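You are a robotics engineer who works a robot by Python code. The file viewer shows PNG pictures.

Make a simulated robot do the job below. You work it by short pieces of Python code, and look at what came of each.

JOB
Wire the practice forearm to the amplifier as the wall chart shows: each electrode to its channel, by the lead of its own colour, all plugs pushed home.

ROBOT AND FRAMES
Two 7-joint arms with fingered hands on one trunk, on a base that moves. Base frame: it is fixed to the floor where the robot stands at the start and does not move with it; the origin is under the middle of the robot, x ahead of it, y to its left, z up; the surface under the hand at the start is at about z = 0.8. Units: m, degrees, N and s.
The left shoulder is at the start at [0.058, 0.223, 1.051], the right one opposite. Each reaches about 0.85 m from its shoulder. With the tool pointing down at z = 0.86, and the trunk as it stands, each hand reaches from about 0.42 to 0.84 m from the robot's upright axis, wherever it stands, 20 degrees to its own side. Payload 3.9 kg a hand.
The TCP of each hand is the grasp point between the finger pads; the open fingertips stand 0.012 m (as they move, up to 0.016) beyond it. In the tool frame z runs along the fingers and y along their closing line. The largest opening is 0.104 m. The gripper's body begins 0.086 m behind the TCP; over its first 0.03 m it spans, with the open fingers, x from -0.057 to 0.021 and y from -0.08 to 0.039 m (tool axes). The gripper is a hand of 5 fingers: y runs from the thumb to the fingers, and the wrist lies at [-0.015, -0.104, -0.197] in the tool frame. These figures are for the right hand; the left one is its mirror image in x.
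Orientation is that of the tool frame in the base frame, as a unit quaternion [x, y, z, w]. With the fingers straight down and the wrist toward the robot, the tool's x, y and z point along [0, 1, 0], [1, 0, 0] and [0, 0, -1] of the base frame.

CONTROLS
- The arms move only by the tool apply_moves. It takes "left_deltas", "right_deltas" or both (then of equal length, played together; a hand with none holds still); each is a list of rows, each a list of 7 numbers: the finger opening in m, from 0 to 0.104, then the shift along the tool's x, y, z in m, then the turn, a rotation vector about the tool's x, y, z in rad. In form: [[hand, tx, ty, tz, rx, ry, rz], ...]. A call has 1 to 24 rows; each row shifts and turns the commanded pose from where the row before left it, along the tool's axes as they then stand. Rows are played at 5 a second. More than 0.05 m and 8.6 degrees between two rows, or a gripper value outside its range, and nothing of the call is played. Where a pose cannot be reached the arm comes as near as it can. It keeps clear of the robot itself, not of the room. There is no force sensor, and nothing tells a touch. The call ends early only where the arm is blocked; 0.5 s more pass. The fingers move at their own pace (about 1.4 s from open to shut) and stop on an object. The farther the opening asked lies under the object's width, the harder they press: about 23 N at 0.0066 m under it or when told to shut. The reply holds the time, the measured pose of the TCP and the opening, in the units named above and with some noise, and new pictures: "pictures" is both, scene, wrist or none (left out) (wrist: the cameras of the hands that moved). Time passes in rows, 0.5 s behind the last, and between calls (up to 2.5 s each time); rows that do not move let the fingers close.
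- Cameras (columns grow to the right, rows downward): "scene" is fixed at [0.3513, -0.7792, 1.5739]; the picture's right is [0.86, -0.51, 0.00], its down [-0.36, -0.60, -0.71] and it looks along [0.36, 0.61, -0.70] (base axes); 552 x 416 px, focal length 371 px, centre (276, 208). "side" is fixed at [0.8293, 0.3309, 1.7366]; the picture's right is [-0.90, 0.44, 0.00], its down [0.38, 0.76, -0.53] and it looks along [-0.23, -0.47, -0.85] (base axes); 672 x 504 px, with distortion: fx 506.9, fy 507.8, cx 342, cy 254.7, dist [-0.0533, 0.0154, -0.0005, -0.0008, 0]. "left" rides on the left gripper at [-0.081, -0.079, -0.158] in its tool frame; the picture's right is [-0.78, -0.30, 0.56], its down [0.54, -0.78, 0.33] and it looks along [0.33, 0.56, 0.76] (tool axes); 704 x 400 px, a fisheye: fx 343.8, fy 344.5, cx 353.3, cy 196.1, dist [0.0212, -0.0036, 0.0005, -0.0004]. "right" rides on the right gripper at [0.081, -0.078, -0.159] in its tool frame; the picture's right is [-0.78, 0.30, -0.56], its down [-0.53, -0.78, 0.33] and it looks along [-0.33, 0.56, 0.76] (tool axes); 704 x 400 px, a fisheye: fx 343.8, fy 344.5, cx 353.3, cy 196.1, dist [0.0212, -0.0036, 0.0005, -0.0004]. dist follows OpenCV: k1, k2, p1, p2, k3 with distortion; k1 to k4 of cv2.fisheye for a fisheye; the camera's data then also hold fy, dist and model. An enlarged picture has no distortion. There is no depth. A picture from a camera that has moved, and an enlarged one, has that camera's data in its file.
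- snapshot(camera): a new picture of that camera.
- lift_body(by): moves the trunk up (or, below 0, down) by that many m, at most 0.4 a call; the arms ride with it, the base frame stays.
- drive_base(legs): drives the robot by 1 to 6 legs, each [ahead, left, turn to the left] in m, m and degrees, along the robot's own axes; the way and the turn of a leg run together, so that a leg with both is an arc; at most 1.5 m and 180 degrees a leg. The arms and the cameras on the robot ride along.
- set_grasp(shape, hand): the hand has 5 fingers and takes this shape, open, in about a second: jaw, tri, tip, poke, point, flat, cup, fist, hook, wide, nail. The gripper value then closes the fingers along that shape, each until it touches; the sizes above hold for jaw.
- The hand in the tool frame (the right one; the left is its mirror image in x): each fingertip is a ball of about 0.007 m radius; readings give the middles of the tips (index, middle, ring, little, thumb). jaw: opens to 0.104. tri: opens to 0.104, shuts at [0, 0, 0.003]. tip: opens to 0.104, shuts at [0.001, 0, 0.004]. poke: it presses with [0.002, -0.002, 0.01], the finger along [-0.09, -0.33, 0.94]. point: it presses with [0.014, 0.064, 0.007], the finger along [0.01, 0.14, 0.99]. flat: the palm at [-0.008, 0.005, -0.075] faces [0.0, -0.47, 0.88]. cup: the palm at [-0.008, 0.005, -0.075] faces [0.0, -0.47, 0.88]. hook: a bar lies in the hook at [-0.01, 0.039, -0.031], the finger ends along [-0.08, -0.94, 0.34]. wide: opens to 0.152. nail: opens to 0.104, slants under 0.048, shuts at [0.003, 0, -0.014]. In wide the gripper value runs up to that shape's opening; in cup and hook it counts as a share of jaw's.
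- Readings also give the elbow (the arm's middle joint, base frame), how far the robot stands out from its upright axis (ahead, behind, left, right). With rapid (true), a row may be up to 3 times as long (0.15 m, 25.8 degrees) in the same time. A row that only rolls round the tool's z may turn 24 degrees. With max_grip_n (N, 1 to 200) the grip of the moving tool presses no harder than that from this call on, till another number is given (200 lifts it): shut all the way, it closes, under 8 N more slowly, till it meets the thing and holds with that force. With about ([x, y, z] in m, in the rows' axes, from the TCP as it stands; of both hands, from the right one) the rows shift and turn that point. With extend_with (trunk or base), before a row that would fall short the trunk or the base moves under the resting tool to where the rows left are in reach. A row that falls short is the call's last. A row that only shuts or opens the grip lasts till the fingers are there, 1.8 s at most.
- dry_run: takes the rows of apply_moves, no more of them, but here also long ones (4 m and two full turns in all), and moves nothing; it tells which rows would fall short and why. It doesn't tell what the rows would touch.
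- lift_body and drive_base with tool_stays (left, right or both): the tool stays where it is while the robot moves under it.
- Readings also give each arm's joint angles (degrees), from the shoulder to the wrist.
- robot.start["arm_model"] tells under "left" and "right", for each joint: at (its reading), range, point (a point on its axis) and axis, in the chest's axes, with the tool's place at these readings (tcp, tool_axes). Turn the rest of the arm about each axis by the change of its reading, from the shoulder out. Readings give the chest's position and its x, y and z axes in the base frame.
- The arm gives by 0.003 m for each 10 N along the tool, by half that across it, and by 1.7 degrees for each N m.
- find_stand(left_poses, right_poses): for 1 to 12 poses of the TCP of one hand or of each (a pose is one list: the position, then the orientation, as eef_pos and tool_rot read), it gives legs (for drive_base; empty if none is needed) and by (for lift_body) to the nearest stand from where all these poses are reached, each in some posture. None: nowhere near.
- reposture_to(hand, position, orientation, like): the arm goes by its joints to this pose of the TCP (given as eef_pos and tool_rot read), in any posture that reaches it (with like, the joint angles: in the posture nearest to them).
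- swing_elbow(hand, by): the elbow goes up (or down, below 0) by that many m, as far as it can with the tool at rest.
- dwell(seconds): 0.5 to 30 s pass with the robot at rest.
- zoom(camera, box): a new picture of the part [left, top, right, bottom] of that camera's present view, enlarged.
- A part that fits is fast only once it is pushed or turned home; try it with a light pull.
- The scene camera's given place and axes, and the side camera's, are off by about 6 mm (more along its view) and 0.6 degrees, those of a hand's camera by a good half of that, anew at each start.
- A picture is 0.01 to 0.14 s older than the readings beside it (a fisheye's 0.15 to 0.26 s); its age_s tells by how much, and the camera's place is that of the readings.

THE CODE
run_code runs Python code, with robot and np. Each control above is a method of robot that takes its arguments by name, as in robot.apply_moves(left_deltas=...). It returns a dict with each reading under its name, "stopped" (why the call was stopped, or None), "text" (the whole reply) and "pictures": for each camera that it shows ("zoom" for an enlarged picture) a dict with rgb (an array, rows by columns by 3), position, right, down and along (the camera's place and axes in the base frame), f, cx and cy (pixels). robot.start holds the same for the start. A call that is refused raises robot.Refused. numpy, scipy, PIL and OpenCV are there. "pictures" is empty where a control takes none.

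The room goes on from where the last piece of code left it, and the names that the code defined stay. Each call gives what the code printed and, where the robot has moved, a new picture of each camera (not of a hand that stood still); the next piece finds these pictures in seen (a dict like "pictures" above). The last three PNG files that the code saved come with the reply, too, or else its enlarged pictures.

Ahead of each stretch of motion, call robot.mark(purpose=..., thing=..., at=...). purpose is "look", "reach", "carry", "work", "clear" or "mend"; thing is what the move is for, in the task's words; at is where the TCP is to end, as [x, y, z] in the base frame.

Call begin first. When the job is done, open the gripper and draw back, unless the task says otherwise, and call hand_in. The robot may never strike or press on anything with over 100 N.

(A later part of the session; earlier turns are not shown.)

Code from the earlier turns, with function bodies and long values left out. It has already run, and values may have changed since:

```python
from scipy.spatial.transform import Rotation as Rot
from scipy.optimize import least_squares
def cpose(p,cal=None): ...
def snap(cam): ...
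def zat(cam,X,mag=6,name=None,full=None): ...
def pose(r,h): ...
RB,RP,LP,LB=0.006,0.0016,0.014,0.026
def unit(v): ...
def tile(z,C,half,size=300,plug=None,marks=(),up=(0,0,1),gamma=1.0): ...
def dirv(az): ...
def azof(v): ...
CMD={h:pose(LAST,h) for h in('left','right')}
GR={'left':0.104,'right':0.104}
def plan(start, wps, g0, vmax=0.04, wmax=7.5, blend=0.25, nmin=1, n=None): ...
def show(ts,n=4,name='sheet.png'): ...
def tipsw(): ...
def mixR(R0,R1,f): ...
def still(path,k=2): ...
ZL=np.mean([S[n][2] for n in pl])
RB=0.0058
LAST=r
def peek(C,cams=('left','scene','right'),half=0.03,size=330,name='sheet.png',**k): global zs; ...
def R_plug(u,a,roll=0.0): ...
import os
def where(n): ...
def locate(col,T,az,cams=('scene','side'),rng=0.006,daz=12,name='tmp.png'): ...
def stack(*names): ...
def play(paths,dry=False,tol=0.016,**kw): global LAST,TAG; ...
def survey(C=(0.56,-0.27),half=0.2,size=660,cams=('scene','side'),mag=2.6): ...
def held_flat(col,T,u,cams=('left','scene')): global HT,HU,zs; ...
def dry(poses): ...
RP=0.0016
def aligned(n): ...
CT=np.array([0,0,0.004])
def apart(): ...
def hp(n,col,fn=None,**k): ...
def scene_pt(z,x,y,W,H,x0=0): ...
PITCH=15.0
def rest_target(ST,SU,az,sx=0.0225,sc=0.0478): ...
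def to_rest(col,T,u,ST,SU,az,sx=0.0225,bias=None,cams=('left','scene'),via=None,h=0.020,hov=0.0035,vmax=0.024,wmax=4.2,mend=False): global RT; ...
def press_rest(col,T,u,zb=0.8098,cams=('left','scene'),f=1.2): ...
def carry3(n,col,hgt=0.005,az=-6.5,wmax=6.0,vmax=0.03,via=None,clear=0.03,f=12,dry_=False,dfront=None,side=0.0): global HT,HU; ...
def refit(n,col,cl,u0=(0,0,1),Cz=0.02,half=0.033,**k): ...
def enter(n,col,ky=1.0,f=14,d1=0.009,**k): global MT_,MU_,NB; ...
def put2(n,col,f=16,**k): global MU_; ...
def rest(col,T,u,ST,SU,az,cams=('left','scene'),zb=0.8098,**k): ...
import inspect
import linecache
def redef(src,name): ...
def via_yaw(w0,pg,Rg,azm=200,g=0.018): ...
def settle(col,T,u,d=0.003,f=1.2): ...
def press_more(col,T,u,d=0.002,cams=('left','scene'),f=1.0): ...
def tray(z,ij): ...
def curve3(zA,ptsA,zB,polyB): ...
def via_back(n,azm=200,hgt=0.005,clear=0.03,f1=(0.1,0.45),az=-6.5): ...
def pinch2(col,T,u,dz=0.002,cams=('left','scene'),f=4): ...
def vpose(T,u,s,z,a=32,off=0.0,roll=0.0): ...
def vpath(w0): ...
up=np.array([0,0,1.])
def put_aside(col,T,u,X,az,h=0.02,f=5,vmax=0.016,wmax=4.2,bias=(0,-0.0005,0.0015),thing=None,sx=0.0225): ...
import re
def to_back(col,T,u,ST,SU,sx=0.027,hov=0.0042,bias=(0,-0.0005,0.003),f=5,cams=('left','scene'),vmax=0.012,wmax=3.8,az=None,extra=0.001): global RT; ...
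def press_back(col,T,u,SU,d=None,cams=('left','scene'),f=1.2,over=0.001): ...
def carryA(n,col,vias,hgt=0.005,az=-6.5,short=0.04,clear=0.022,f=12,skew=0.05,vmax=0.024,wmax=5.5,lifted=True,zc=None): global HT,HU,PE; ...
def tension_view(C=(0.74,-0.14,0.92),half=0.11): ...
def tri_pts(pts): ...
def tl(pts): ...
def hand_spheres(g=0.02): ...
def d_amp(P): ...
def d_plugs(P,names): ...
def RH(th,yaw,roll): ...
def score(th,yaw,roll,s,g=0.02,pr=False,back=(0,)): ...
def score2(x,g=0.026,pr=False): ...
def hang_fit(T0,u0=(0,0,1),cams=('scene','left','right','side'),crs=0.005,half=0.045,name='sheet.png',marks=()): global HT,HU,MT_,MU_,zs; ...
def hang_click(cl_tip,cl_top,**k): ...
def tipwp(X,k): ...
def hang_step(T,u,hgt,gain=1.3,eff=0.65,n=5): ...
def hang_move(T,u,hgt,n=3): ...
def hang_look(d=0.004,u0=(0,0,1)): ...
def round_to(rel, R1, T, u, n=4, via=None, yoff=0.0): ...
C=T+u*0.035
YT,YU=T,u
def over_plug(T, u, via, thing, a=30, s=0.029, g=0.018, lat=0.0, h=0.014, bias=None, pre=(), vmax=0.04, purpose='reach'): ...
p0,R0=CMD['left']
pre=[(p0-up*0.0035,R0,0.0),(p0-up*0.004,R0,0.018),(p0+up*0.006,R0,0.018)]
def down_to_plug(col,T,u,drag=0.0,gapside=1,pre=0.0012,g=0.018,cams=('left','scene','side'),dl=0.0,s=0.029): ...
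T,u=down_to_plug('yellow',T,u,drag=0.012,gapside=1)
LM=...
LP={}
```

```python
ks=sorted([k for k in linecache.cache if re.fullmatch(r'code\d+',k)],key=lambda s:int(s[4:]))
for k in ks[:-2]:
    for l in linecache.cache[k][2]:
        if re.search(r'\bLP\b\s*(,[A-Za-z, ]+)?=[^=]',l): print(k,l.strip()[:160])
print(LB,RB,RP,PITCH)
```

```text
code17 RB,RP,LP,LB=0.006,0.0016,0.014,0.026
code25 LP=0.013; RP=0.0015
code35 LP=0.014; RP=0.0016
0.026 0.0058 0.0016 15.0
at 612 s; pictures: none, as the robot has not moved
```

```python
LP=0.014; LMP={}
for k,(col,xy,az) in LM.items(): LMP[k]=(col,)+locate(col,xy,az,cams=('scene','side'),rng=0.006,daz=8,name='tmp.png')
def cam_height(lm):
    rows=[]
    for k,(col,Tk,uk) in lm.items():
        Tl,ul=locate(col,Tk,azof(-uk)%360,cams=('left',),rng=0.008,daz=4,name='tmp.png'); rows.append((Tk+uk*0.027,Tl+ul*0.027))
    o=cpose(snap('left'))[0]; W=np.array([r[0] for r in rows]); Dv=np.array([unit(r[1]-o) for r in rows])
    def f(x):
        d=Dv@Rot.from_rotvec(x[3:]*0.001).as_matrix().T; v=W-(o+x[:3]*0.001); v/=np.linalg.norm(v,axis=1)[:,None]
        return np.r_[((v-d)/0.003).ravel(),x[:3]/5,x[3:]/5]
    s=least_squares(f,np.zeros(6)); print('camera offset mm',s.x[:3].round(1),'rot mrad',s.x[3:].round(1),'res',np.abs(s.fun[:-6]).max().round(2)); os.remove('tmp.png')
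cam_height(dict(LMP,yellow=('yellow',T,u)))
pm,Rm=pose(LAST,'left'); C=np.array([0.68,-0.06,0.90]); show([tile(zat(c,C,4),C,0.11,440,gamma=0.65) for c in ('scene','right','side')],3)
```

```text
lying pink tip [0.4733 0.1723 0.8054] az 173.9 score 1.49 [[4, 12, 9, 3], [24, 6, 13, 3]] [0.1, 0.1]
lying pink tip [0.4648 0.2105 0.8053] az 174.5 score 1.54 [[5, 10, 5, 3], [24, 6, 11, 3]] [0.1, 0.1]
lying red tip [ 0.5032 -0.0396  0.8055] az 164.8 score 1.17 [[12, 16, 11, 5], [8, 5, 5, 0]] [0.2, 0.2]
lying orange tip [ 0.4873 -0.2289  0.8051] az 170.3 score 1.86 [[24, 13, 10, 3], [21, 5, 9, 4]] [0.2, 0.2]
lying blue tip [ 0.5402 -0.3954  0.8053] az 232.8 score 1.57 [[12, 5, 4, 1], [16, 12, 8, 5]] [0.1, 0.1]
lying pink tip [0.4717 0.1716 0.8054] az 173.5 score 0.78 [[24, 5, 12, 1]] [0.1]
lying pink tip [0.4632 0.2096 0.8054] az 173.9 score 0.79 [[13, 8, 11, 3]] [0.0]
lying red tip [ 0.4992 -0.0439  0.8054] az 170.8 score 0.96 [[23, 9, 14, 2]] [0.4]
lying orange tip [ 0.4857 -0.2289  0.8054] az 170.3 score 0.91 [[24, 16, 9, 5]] [0.4]
lying blue tip [ 0.5402 -0.3932  0.8055] az 235.3 score 0.53 [[12, 16, 5, 5]] [0.0]
lying yellow tip [ 0.5651 -0.0213  0.8054] az 131.9 score 1.00 [[15, 1, 14, 2]] [0.7]
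camera offset mm [1.7 0.3 0.6] rot mrad [-0.1 -1.8 -0.8] res 1.72
at 612 s; pictures: sheet.png
```

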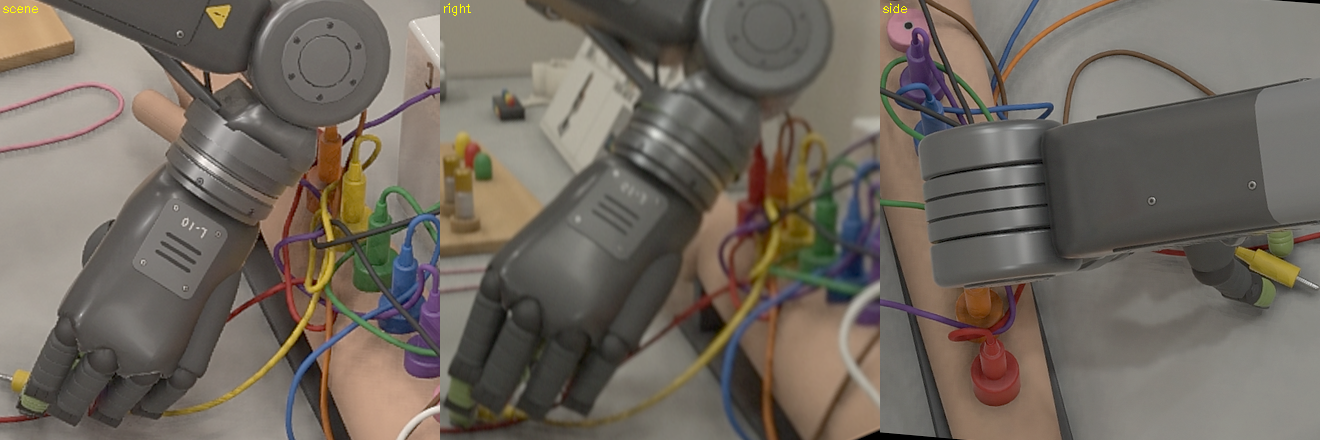

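```python
def to_bench(dyaw=0.0,g=0.018,extra=0.0008,dxy=(0,0,0)):
    p0,R0=CMD['left']; dz=max(0,tipsw()[0,2]-0.8072)+extra; R1=Rot.from_rotvec([0,0,np.radians(dyaw)]).as_matrix()@R0; p1=p0+R0@CT-R1@CT+np.array(dxy)
    play({'left':[(p1-up*dz*0.6,R1,g),(p1-up*dz,R1,g)]}); print(LAST['left_fingertips'][0],LAST['left_fingertips'][4],tipsw()[:,2].round(4))
to_bench(dyaw=-5)
```

```text
left t 612.9 p [ 0.588  -0.0441  0.8135] err mm [ 0.5 -1.8 11.1] deg [-0.26  0.14  0.07] gap 0.0181 q [  86   18 -123   38  -41  101   77] elbow [0.48 0.05 1.11]
[-0.0011, 0.0157, 0.0031] [0.0008, -0.0162, 0.0028] [0.8106 0.8114]
at 613 s; pictures: scene, left, side
```

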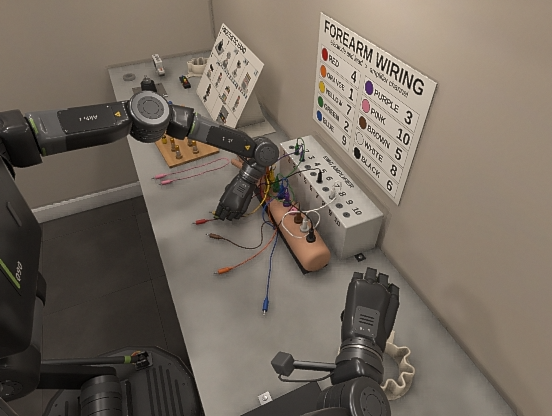

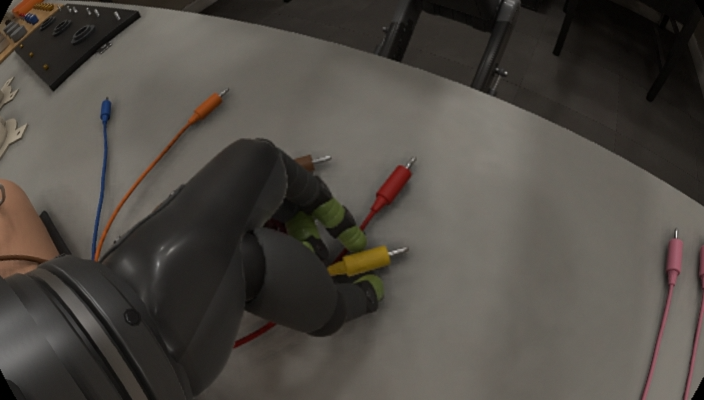

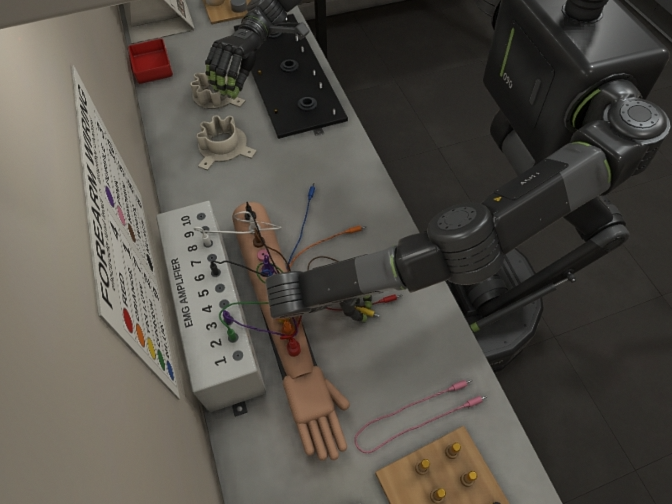

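```python
C=T+u*0.03; y=unit(np.r_[CMD['left'][1][:2,1],0])
zz_={c:zat(c,C,6 if c!='left' else 3.2) for c in ('left','scene','side')}
tw=tipsw(); foot=tw.copy(); foot[:,2]=0.802
show([tile(z,C+y*0.008,0.04,440,gamma=0.6,marks=[foot]) for z in zz_.values()],3)
```

```text
at 613 s; pictures: sheet.png
```

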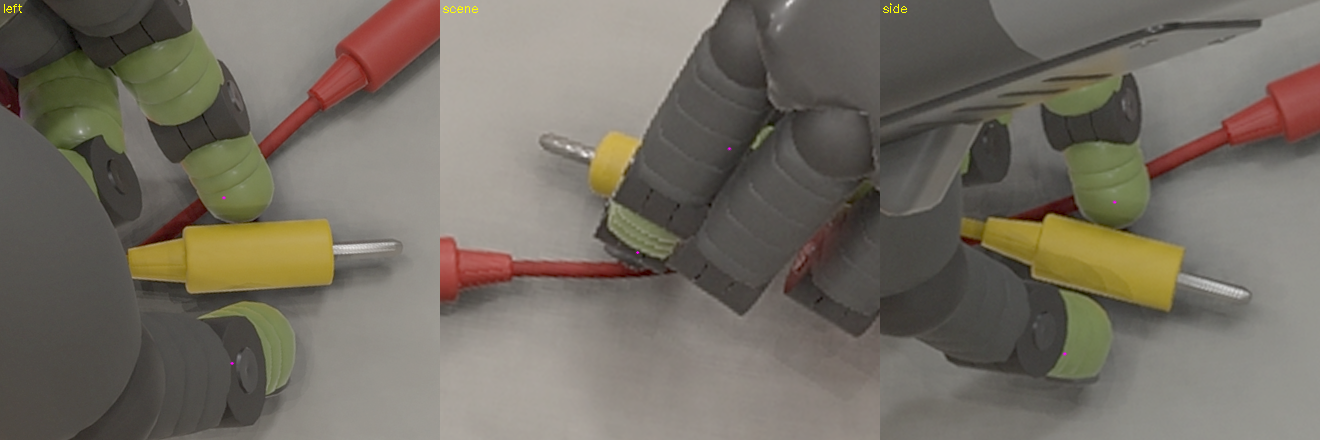

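```python
p0,R0=CMD['left']; p1=p0-y*0.004+up*0.0025
play({'left':[(p0+up*0.007,R0,0.018),(p0+up*0.007-y*0.004,R0,0.014),(p1+up*0.002,R0,0.014),(p1,R0,0.014)]}); print(LAST['left_fingertips'][0],LAST['left_fingertips'][4],tipsw()[:,2].round(4))
if tipsw()[0,2]<0.809:
    play({'left':[(p1,R0,0.009),(p1+up*0.0005,R0,0.0),(p1+up*0.001,R0,0.0),(p1+up*0.001,R0,0.0)]},max_grip_n=4.5); print(LAST['left_fingertips'][0],LAST['left_fingertips'][4])
    T,u=held_flat('yellow',T-y*0.003,u,('left','scene','side'))
else: peek(C,cams=('left','scene','side'),half=0.035)
```

```text
left t 614.4 p [ 0.5909 -0.0394  0.8117] err mm [0.5 0.1 6.8] deg [0.24 0.04 0.18] gap 0.0133 q [  86   18 -123   38  -42  101   76] elbow [0.48 0.05 1.11]
[-0.001, 0.0106, 0.0038] [-0.0004, -0.0152, 0.003] [0.8083 0.8101]
left t 615.6 p [ 0.5912 -0.0405  0.8109] err mm [ 0.8 -1.   5. ] deg [0.24 0.04 0.18] gap 0.0101 q [  86   18 -123   38  -42  101   77] elbow [0.48 0.05 1.11]
[-0.0015, 0.0098, 0.003] [-0.0004, -0.0113, 0.0038]
[[13, 2, 11, 4], [1, 10, 8, 5], [16, 9, 7, 2]] T [ 0.5711 -0.0154  0.8053] az 129.4 pinch at 28.8 off [ 1.7 -0.6  2.8] apart 21.1 z [0.8085 0.8084]
at 616 s; pictures: scene, left, side, sheet.png
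```

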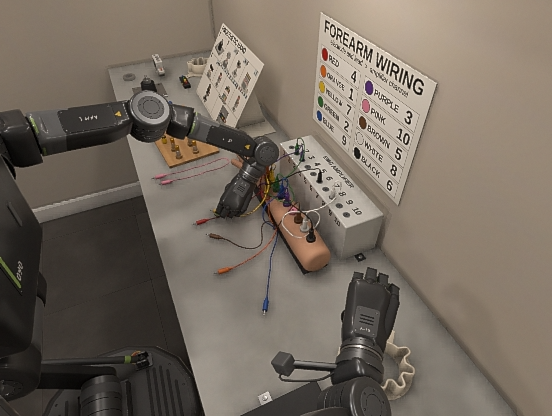

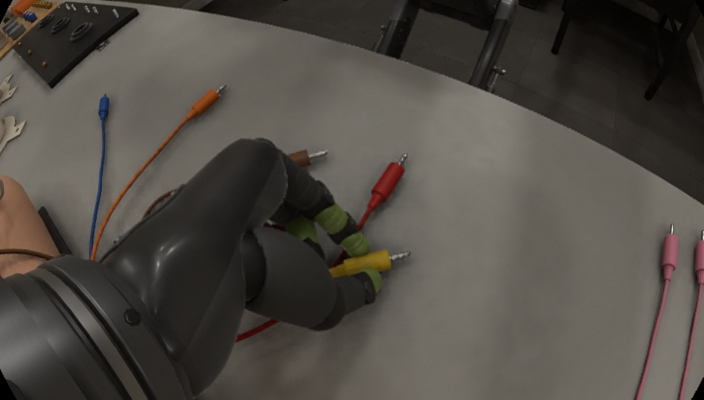

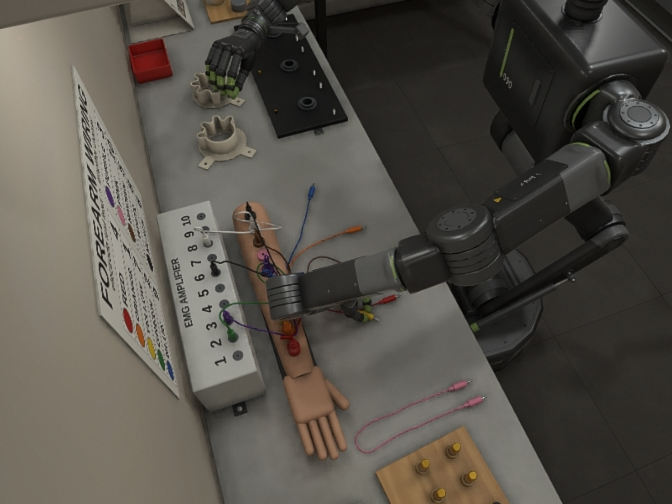

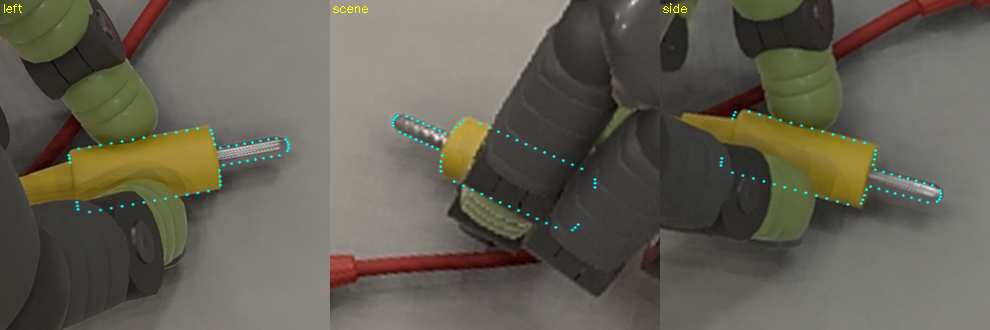

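```python
ST,SU=locate('red',(0.503,-0.047),175,cams=('scene','left'),rng=0.008,daz=12,name='tmp2.png')
def slide_to(col,T,u,Tt,az,dz=0.0,f=4.5,vmax=0.011,wmax=4.0,via=None,thing=None):
    p0,R0=CMD['left']; D=Rot.from_rotvec([0,0,np.radians((az-azof(-u)+180)%360-180)]).as_matrix(); p1=Tt+D@(p0-T); p1[2]=p0[2]+dz; R1=D@R0
    path=still(plan((p0,R0),[(np.r_[p0[:2]+v,p0[2]+dz*k],mixR(R0,R1,k)) for v,k in (via or [])]+[(p1,R1)],0.0,vmax=vmax,wmax=wmax),1)
    if not dry([path[len(path)//2][:2],path[-1][:2]]): raise RuntimeError('reach')
    robot.mark(purpose='carry',thing=thing or '%s plug along the bench to its rest'%col,at=list(map(float,p1)))
    play({'left':path},max_grip_n=f); print(LAST['left_fingertips'][0],LAST['left_fingertips'][4]); return Tt,D@u
azr=azof(-SU)%360-64; Tt,ut=rest_target(ST,SU,azr,sx=0.0225+0.034); Tt[2]=ZL; Tt=Tt+dirv(azr)*0.002; print(azr,Tt)
T,u=slide_to('yellow',T,u,Tt,azr,dz=0.0012)
T,u=held_flat('yellow',T,u,('left','scene','side')); os.rename('sheet.png','tmp.png'); survey(C=(0.61,-0.07),half=0.13); stack('tmp.png','sheet.png')
```

```text
lying red tip [ 0.5039 -0.0453  0.8054] az 174.5 score 1.74 [[12, 13, 8, 4], [24, 13, 8, 5]] [0.1, 1.0]
110.46353747879479 [ 0.5429 -0.0045  0.8055]
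every row is in reach

left t 617.4 p [ 0.5544 -0.0338  0.8121] err mm [ 1.1 -0.2  5. ] deg [ 0.3  -0.29 -0.15] gap 0.0079 q [  91   21 -128   59  -48   96   72] elbow [0.48 0.06 1.14]
[-0.0017, 0.0091, 0.0048] [-0.0004, -0.0113, 0.0038]
[[13, 7, 11, 2], [0, 0, 0, 2], [13, 10, 3, 3]] T [ 0.5432 -0.0031  0.8056] az 111.3 pinch at 28.4 off [ 0.8 -1.3  1.3] apart 20.5 z [0.8083 0.8097]
at 618 s; pictures: scene, left, side, tmp2.png, sheet.png
```

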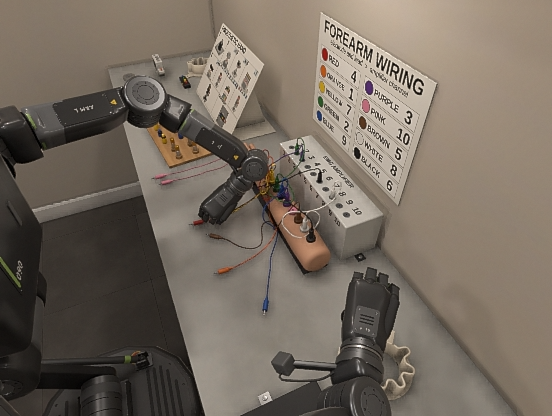

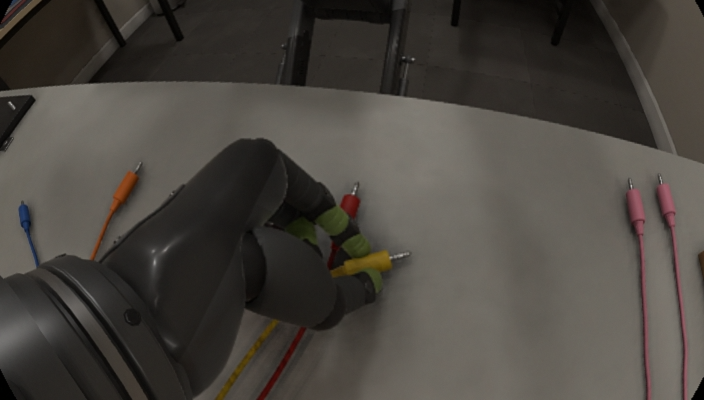

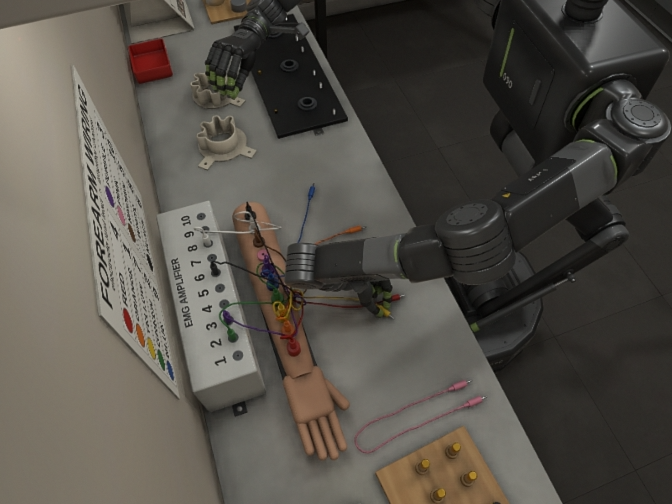

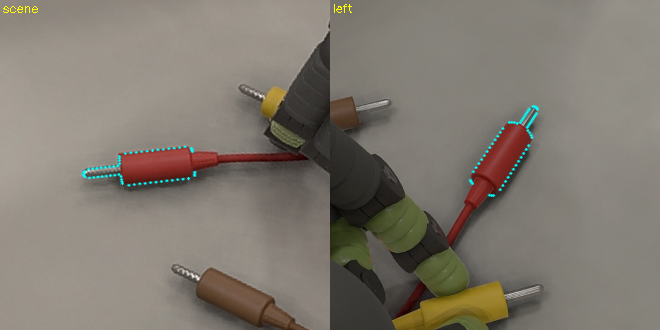

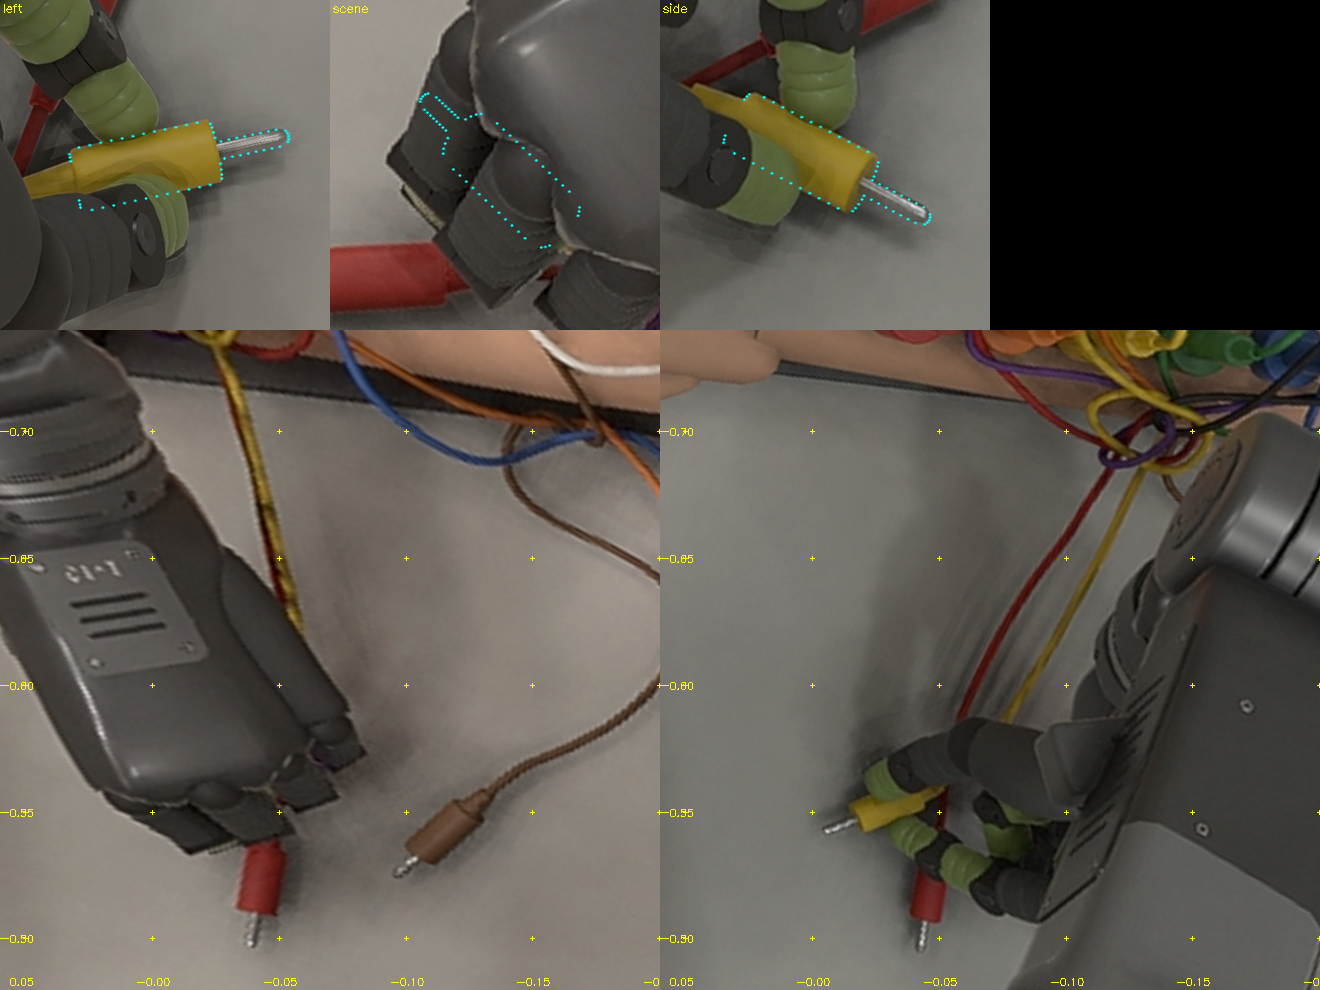

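```python
ST,SU=locate('red',(0.498,-0.042),173,cams=('scene','left','side'),rng=0.005,daz=8,name='tmp2.png')
src=inspect.getsource(to_rest).replace("pre=None):","pre=None,sc=0.0478):").replace("rest_target(ST,SU,az,sx)","rest_target(ST,SU,az,sx,sc)"); redef(src,'to_rest')
T,u=to_rest('yellow',T,u,ST,SU,azof(-SU)%360-64,sx=0.0245,sc=0.0468,h=0.017,vmax=0.012,wmax=3.8,f=5,bias=(0.001,0.0,0.0035),cams=('left','side'))
print(LAST['left_fingertips'][0],LAST['left_fingertips'][4]); stack('tmp2.png','sheet.png')
```

```text
lying red tip [ 0.4959 -0.0407  0.8052] az 169.2 score 1.63 [[11, 12, 8, 2], [9, 7, 8, 4], [7, 10, 8, 3]] [0.2, 1.8, 0.2]
left t 619.9 p [ 0.5144 -0.029   0.8218] err mm [0.4 0.5 4.9] deg [ 0.18 -0.21 -0.21] gap 0.0 q [  97   35 -125   84  -53   83   69] elbow [0.46 0.14 1.17]
Traceback (most recent call last):
  File "code298", line 3, in <module>
    T,u=to_rest('yellow',T,u,ST,SU,azof(-SU)%360-64,sx=0.0245,sc=0.0468,h=0.017,vmax=0.012,wmax=3.8,f=5,bias=(0.001,0.0,0.0035),cams=('left','side'))
        ~~~~~~~^^^^^^^^^^^^^^^^^^^^^^^^^^^^^^^^^^^^^^^^^^^^^^^^^^^^^^^^^^^^^^^^^^^^^^^^^^^^^^^^^^^^^^^^^^^^^^^^^^^^^^^^^^^^^^^^^^^^^^^^^^^^^^^^^^^^^^
RuntimeError: plug lost
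at 620 s; pictures: scene, left, side, tmp2.png
```

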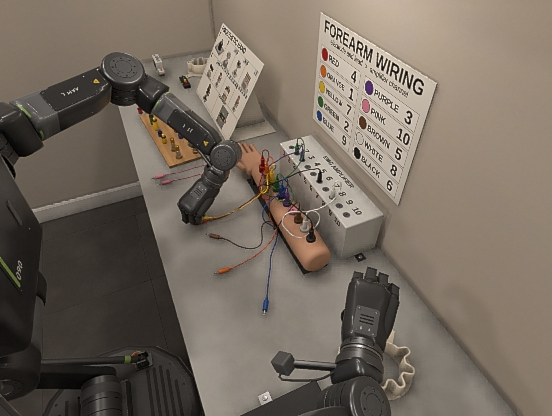

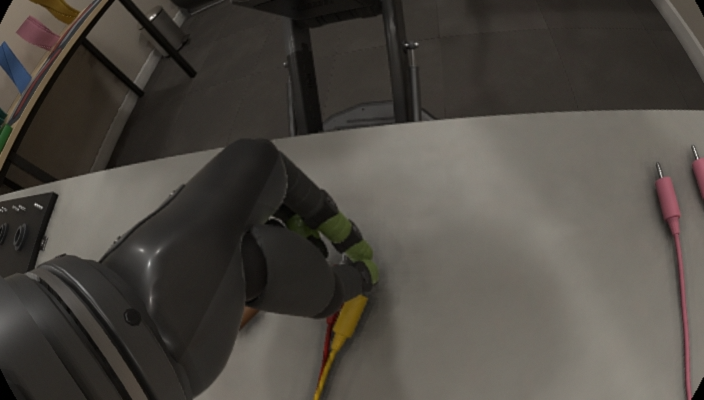

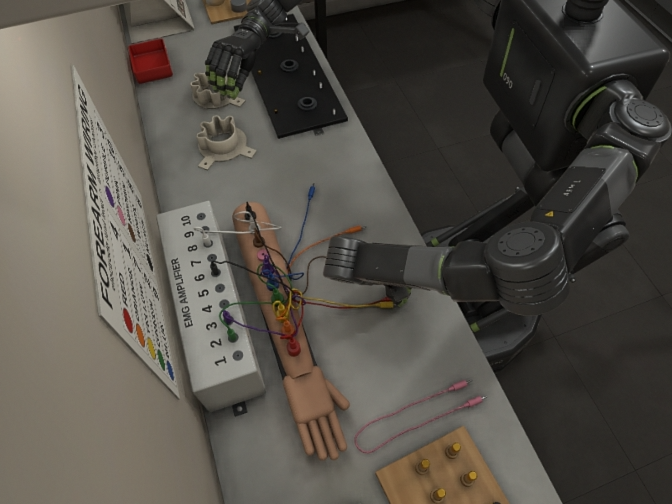

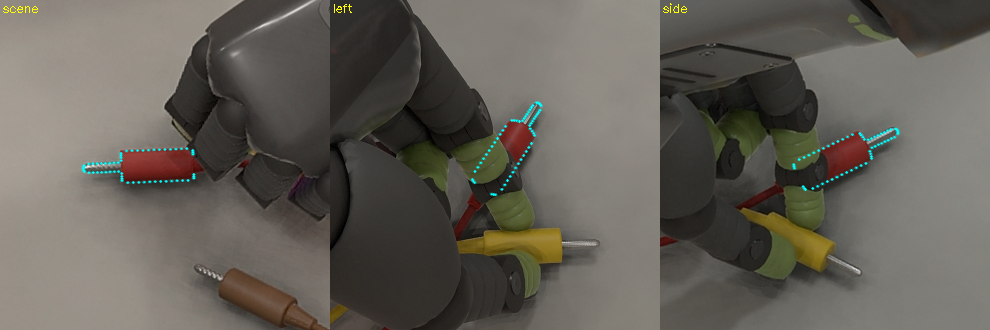

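```python
ks=sorted([k for k in linecache.cache if re.fullmatch(r'code\d+',k)],key=lambda s:int(s[4:]))
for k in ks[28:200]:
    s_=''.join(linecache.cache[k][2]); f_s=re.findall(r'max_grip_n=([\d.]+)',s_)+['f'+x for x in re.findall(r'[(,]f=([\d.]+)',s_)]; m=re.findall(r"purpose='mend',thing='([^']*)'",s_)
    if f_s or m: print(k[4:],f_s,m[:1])
C=np.array([0.54,-0.04,0.805]); show([tile(zat(c,C,6 if c!='left' else 2.5),C,0.055,440,gamma=0.65) for c in ('left','scene','side')],3)
```

```text
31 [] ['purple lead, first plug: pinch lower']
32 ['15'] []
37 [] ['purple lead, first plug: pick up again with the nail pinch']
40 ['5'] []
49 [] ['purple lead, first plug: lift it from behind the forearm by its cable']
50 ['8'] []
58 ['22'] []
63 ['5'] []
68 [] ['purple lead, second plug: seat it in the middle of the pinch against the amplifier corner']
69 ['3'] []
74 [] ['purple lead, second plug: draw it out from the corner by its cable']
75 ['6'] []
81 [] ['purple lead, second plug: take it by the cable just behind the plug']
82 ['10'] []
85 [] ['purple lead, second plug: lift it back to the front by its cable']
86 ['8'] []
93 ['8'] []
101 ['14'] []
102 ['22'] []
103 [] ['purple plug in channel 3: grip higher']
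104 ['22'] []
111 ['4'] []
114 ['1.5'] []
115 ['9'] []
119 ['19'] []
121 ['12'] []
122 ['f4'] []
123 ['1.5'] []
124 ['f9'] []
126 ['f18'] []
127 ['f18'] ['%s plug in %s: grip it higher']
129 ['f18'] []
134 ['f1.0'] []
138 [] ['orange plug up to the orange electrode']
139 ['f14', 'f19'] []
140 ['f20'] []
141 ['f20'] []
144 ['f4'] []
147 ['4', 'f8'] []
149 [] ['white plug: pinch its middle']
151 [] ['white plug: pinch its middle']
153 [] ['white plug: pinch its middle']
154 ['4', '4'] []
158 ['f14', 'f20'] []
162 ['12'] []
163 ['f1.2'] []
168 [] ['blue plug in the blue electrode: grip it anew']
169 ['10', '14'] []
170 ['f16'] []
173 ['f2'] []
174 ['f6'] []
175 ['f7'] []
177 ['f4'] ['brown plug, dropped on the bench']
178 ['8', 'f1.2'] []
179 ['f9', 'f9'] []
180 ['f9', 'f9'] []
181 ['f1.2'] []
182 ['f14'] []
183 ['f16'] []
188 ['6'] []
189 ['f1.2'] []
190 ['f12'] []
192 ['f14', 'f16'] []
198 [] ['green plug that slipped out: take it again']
at 620 s; pictures: sheet.png
```

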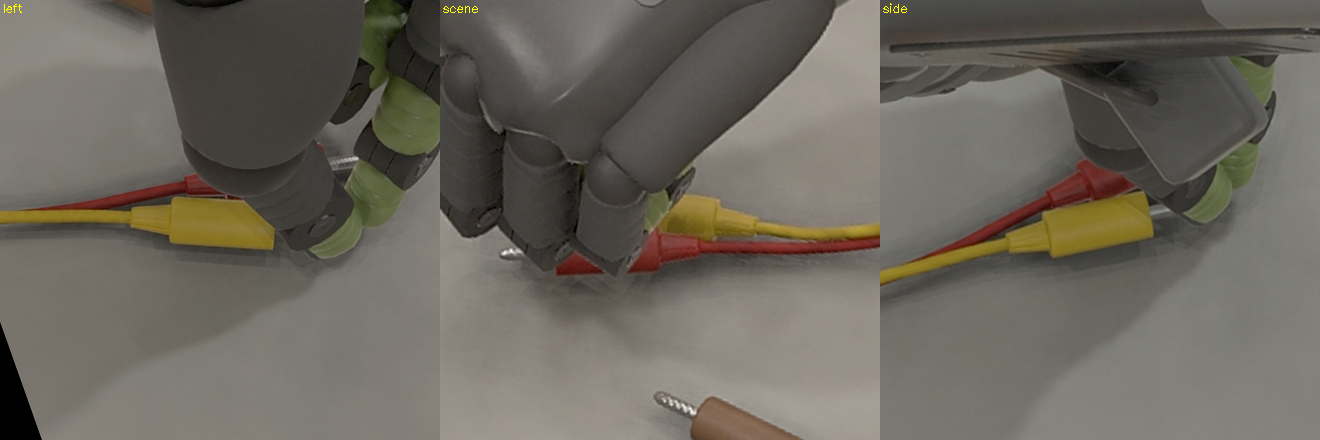

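```python
p0,R0=CMD['left']; Y0=np.array([0.515,-0.032,ZL]); pv,Rv=vpose(Y0,-dirv(171),0.033,0.829,a=30); pv=pv-[0.0005,0,0.0045]
path=plan(CMD['left'],[(p0+[0.004,0,0.012],mixR(R0,Rv,0.15),0.004),(pv,Rv,0.0035)],0.0,vmax=0.02,wmax=7.5)
r=play({'left':path+[(pv-up*0.02,Rv,0.0035)]},dry=True)
if r['text'].startswith('every row'):
    robot.mark(purpose='mend',thing='yellow plug that slipped out: part it from the red one',at=list(map(float,pv-up*0.01)))
    play({'left':path}); print(tipsw(),LAST['left_fingertips'][0],LAST['left_fingertips'][4])
    YT,YU=locate('yellow',Y0,171,cams=('scene','side','left'),rng=0.006,daz=10,name='tmp.png')
    RT_,RU_=locate('red',(0.495,-0.043),172,cams=('scene','side','left'),rng=0.005,daz=8,name='tmp2.png'); stack('tmp.png','tmp2.png')
```

```text
DRY 11 every row is in reach
left fingertips at the last pose, as now bent (base frame): [[0.546, -0.042, 0.809], [0.582, -0.04, 0.85], [0.601, -0.038, 0.849], [0.613, -0.039, 0.848], [0.55, -0.031, 0.809]]
left t 622.3 p [ 0.5501 -0.0378  0.8306] err mm [ 1.2 -0.3  2.9] deg [0.15 0.21 0.18] gap 0.0057 q [  94   42 -124   69  -28   75  105] elbow [0.44 0.17 1.15]
[[ 0.5456 -0.0461  0.8278]
 [ 0.5502 -0.0279  0.8284]] [-0.0013, 0.0089, 0.004] [-0.0001, -0.0098, 0.0026]
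lying yellow tip [ 0.5152 -0.0282  0.8054] az 158.4 score 1.11 [[6, 8, 0, 0], [0, 0, 0, 2], [12, 0, 10, 1]] [0.1, 0.0, 0.7]
lying red tip [ 0.4983 -0.0423  0.8053] az 169.1 score 1.79 [[14, 16, 8, 4], [9, 1, 0, 0], [17, 11, 8, 4]] [0.1, 0.0, 2.0]
at 622 s; pictures: scene, left, side, sheet.png
```

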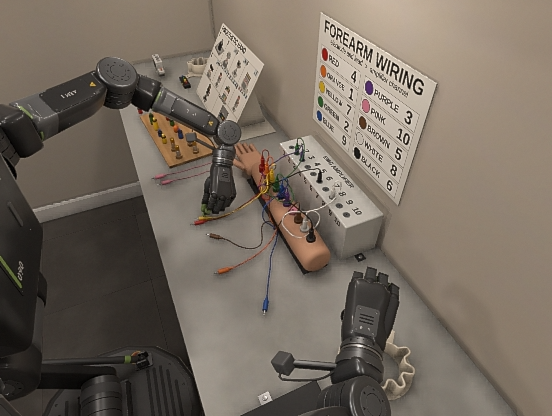

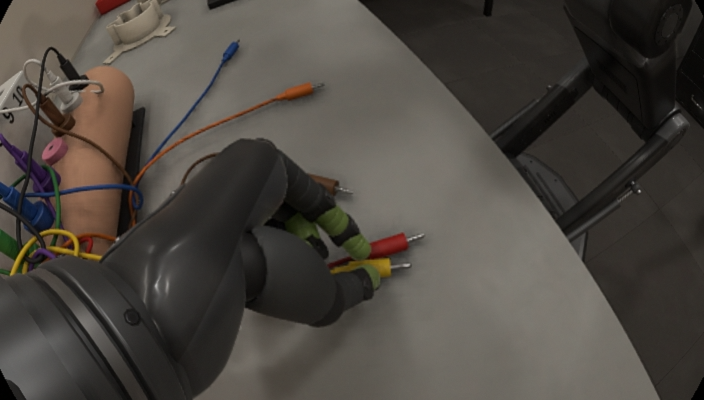

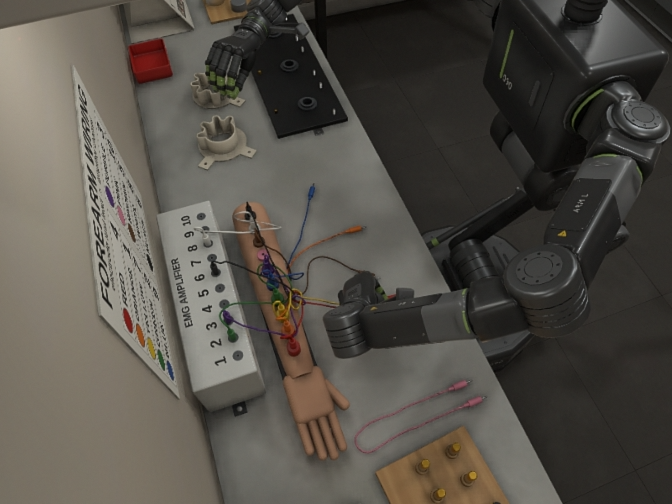

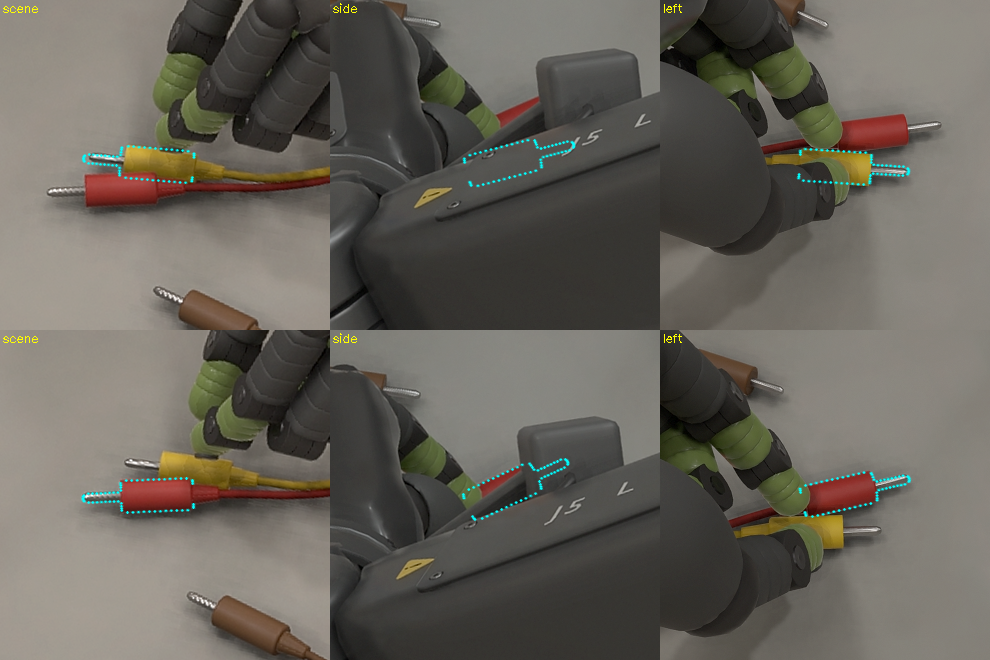

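```python
YT,YU=locate('yellow',(0.516,-0.029),160,cams=('scene','left'),rng=0.002,daz=4,name='tmp.png'); os.remove('tmp.png')
p0,R0=CMD['left']; pm,Rm=pose(LAST,'left'); bias=pm-p0
pv,Rv=vpose(YT,-dirv(azof(-YU)+3),0.033,0.8142,a=30,off=-0.0012); pv=pv-bias-up*0.0007; y=unit(np.r_[Rv[:2,1],0]); G=0.0035
path=[(pv+up*0.007,mixR(R0,Rv,0.8),G),(pv+up*0.003,Rv,G),(pv,Rv,G)]+[(pv-y*d,Rv,G) for d in (0.003,0.009,0.015,0.021,0.021)]
if dry([(p,R) for p,R,_ in path]):
    robot.mark(purpose='mend',thing='yellow plug: slide it off the red one',at=list(map(float,pv-y*0.021)))
    play({'left':path}); print(tipsw(),LAST['left_fingertips'][0],LAST['left_fingertips'][4])
    T,u=locate('yellow',YT-y*0.018,157,cams=('scene','left'),rng=0.005,daz=12,name='tmp.png')
    RT_,RU_=locate('red',RT_,169,cams=('scene','left'),rng=0.005,daz=8,name='tmp2.png'); stack('tmp.png','tmp2.png')
```

```text
lying yellow tip [ 0.5147 -0.0271  0.8056] az 155.7 score 1.15 [[8, 9, 0, 0], [15, 14, 11, 1]] [0.1, 0.9]
every row is in reach

Traceback (most recent call last):
  File "code301", line 7, in <module>
    play({'left':path}); print(tipsw(),LAST['left_fingertips'][0],LAST['left_fingertips'][4])
    ~~~~^^^^^^^^^^^^^^^
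Refused: row 1 steps farther than a row can; nothing moved
at 622 s; pictures: scene, side, 2527_zoom.png, 2529_zoom.png
```

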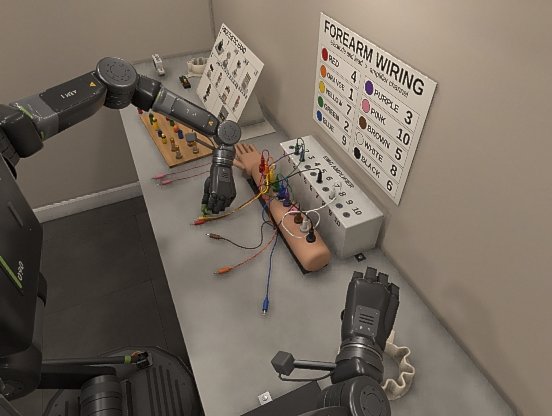

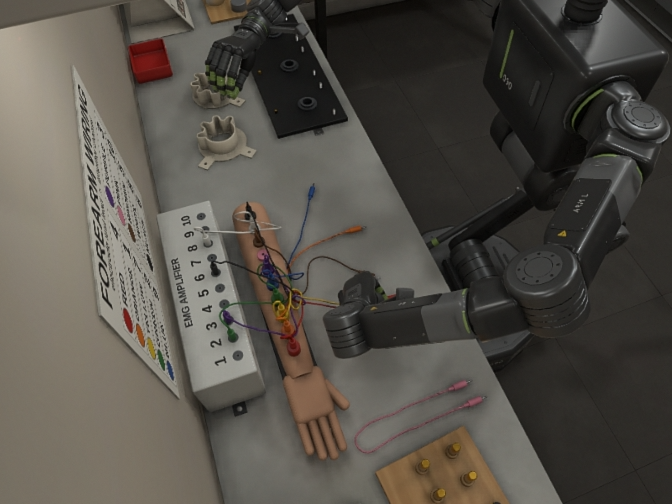

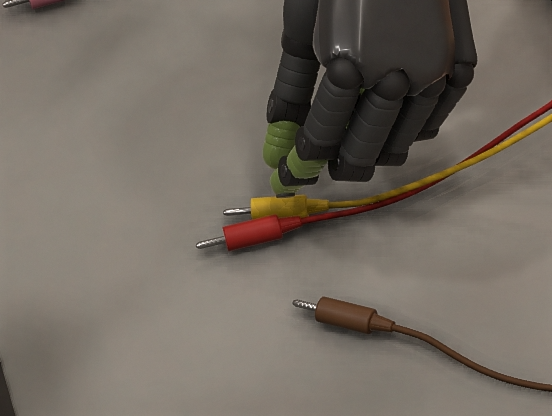

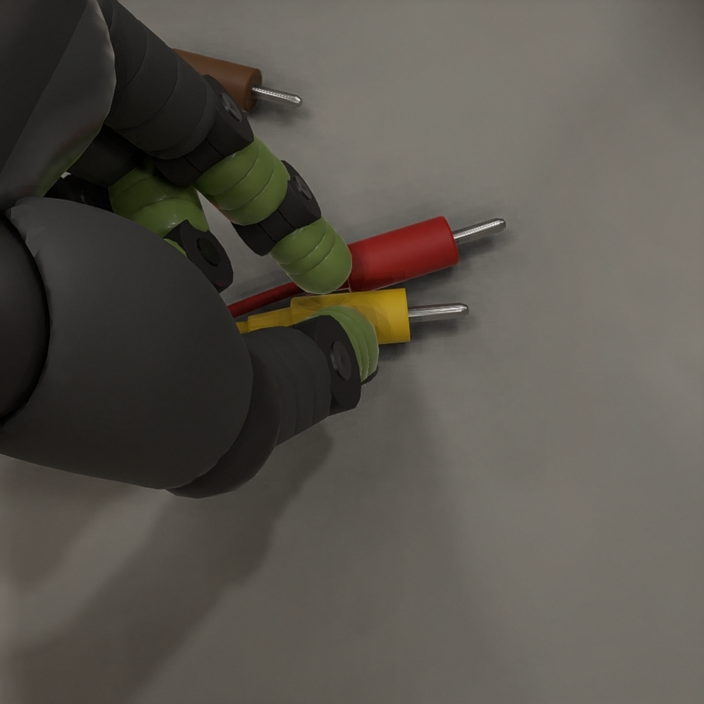

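```python
import inspect
survey(np.array([0.53,-0.055,0.805]),0.09)
```

```text
at 622 s; pictures: sheet.png
```

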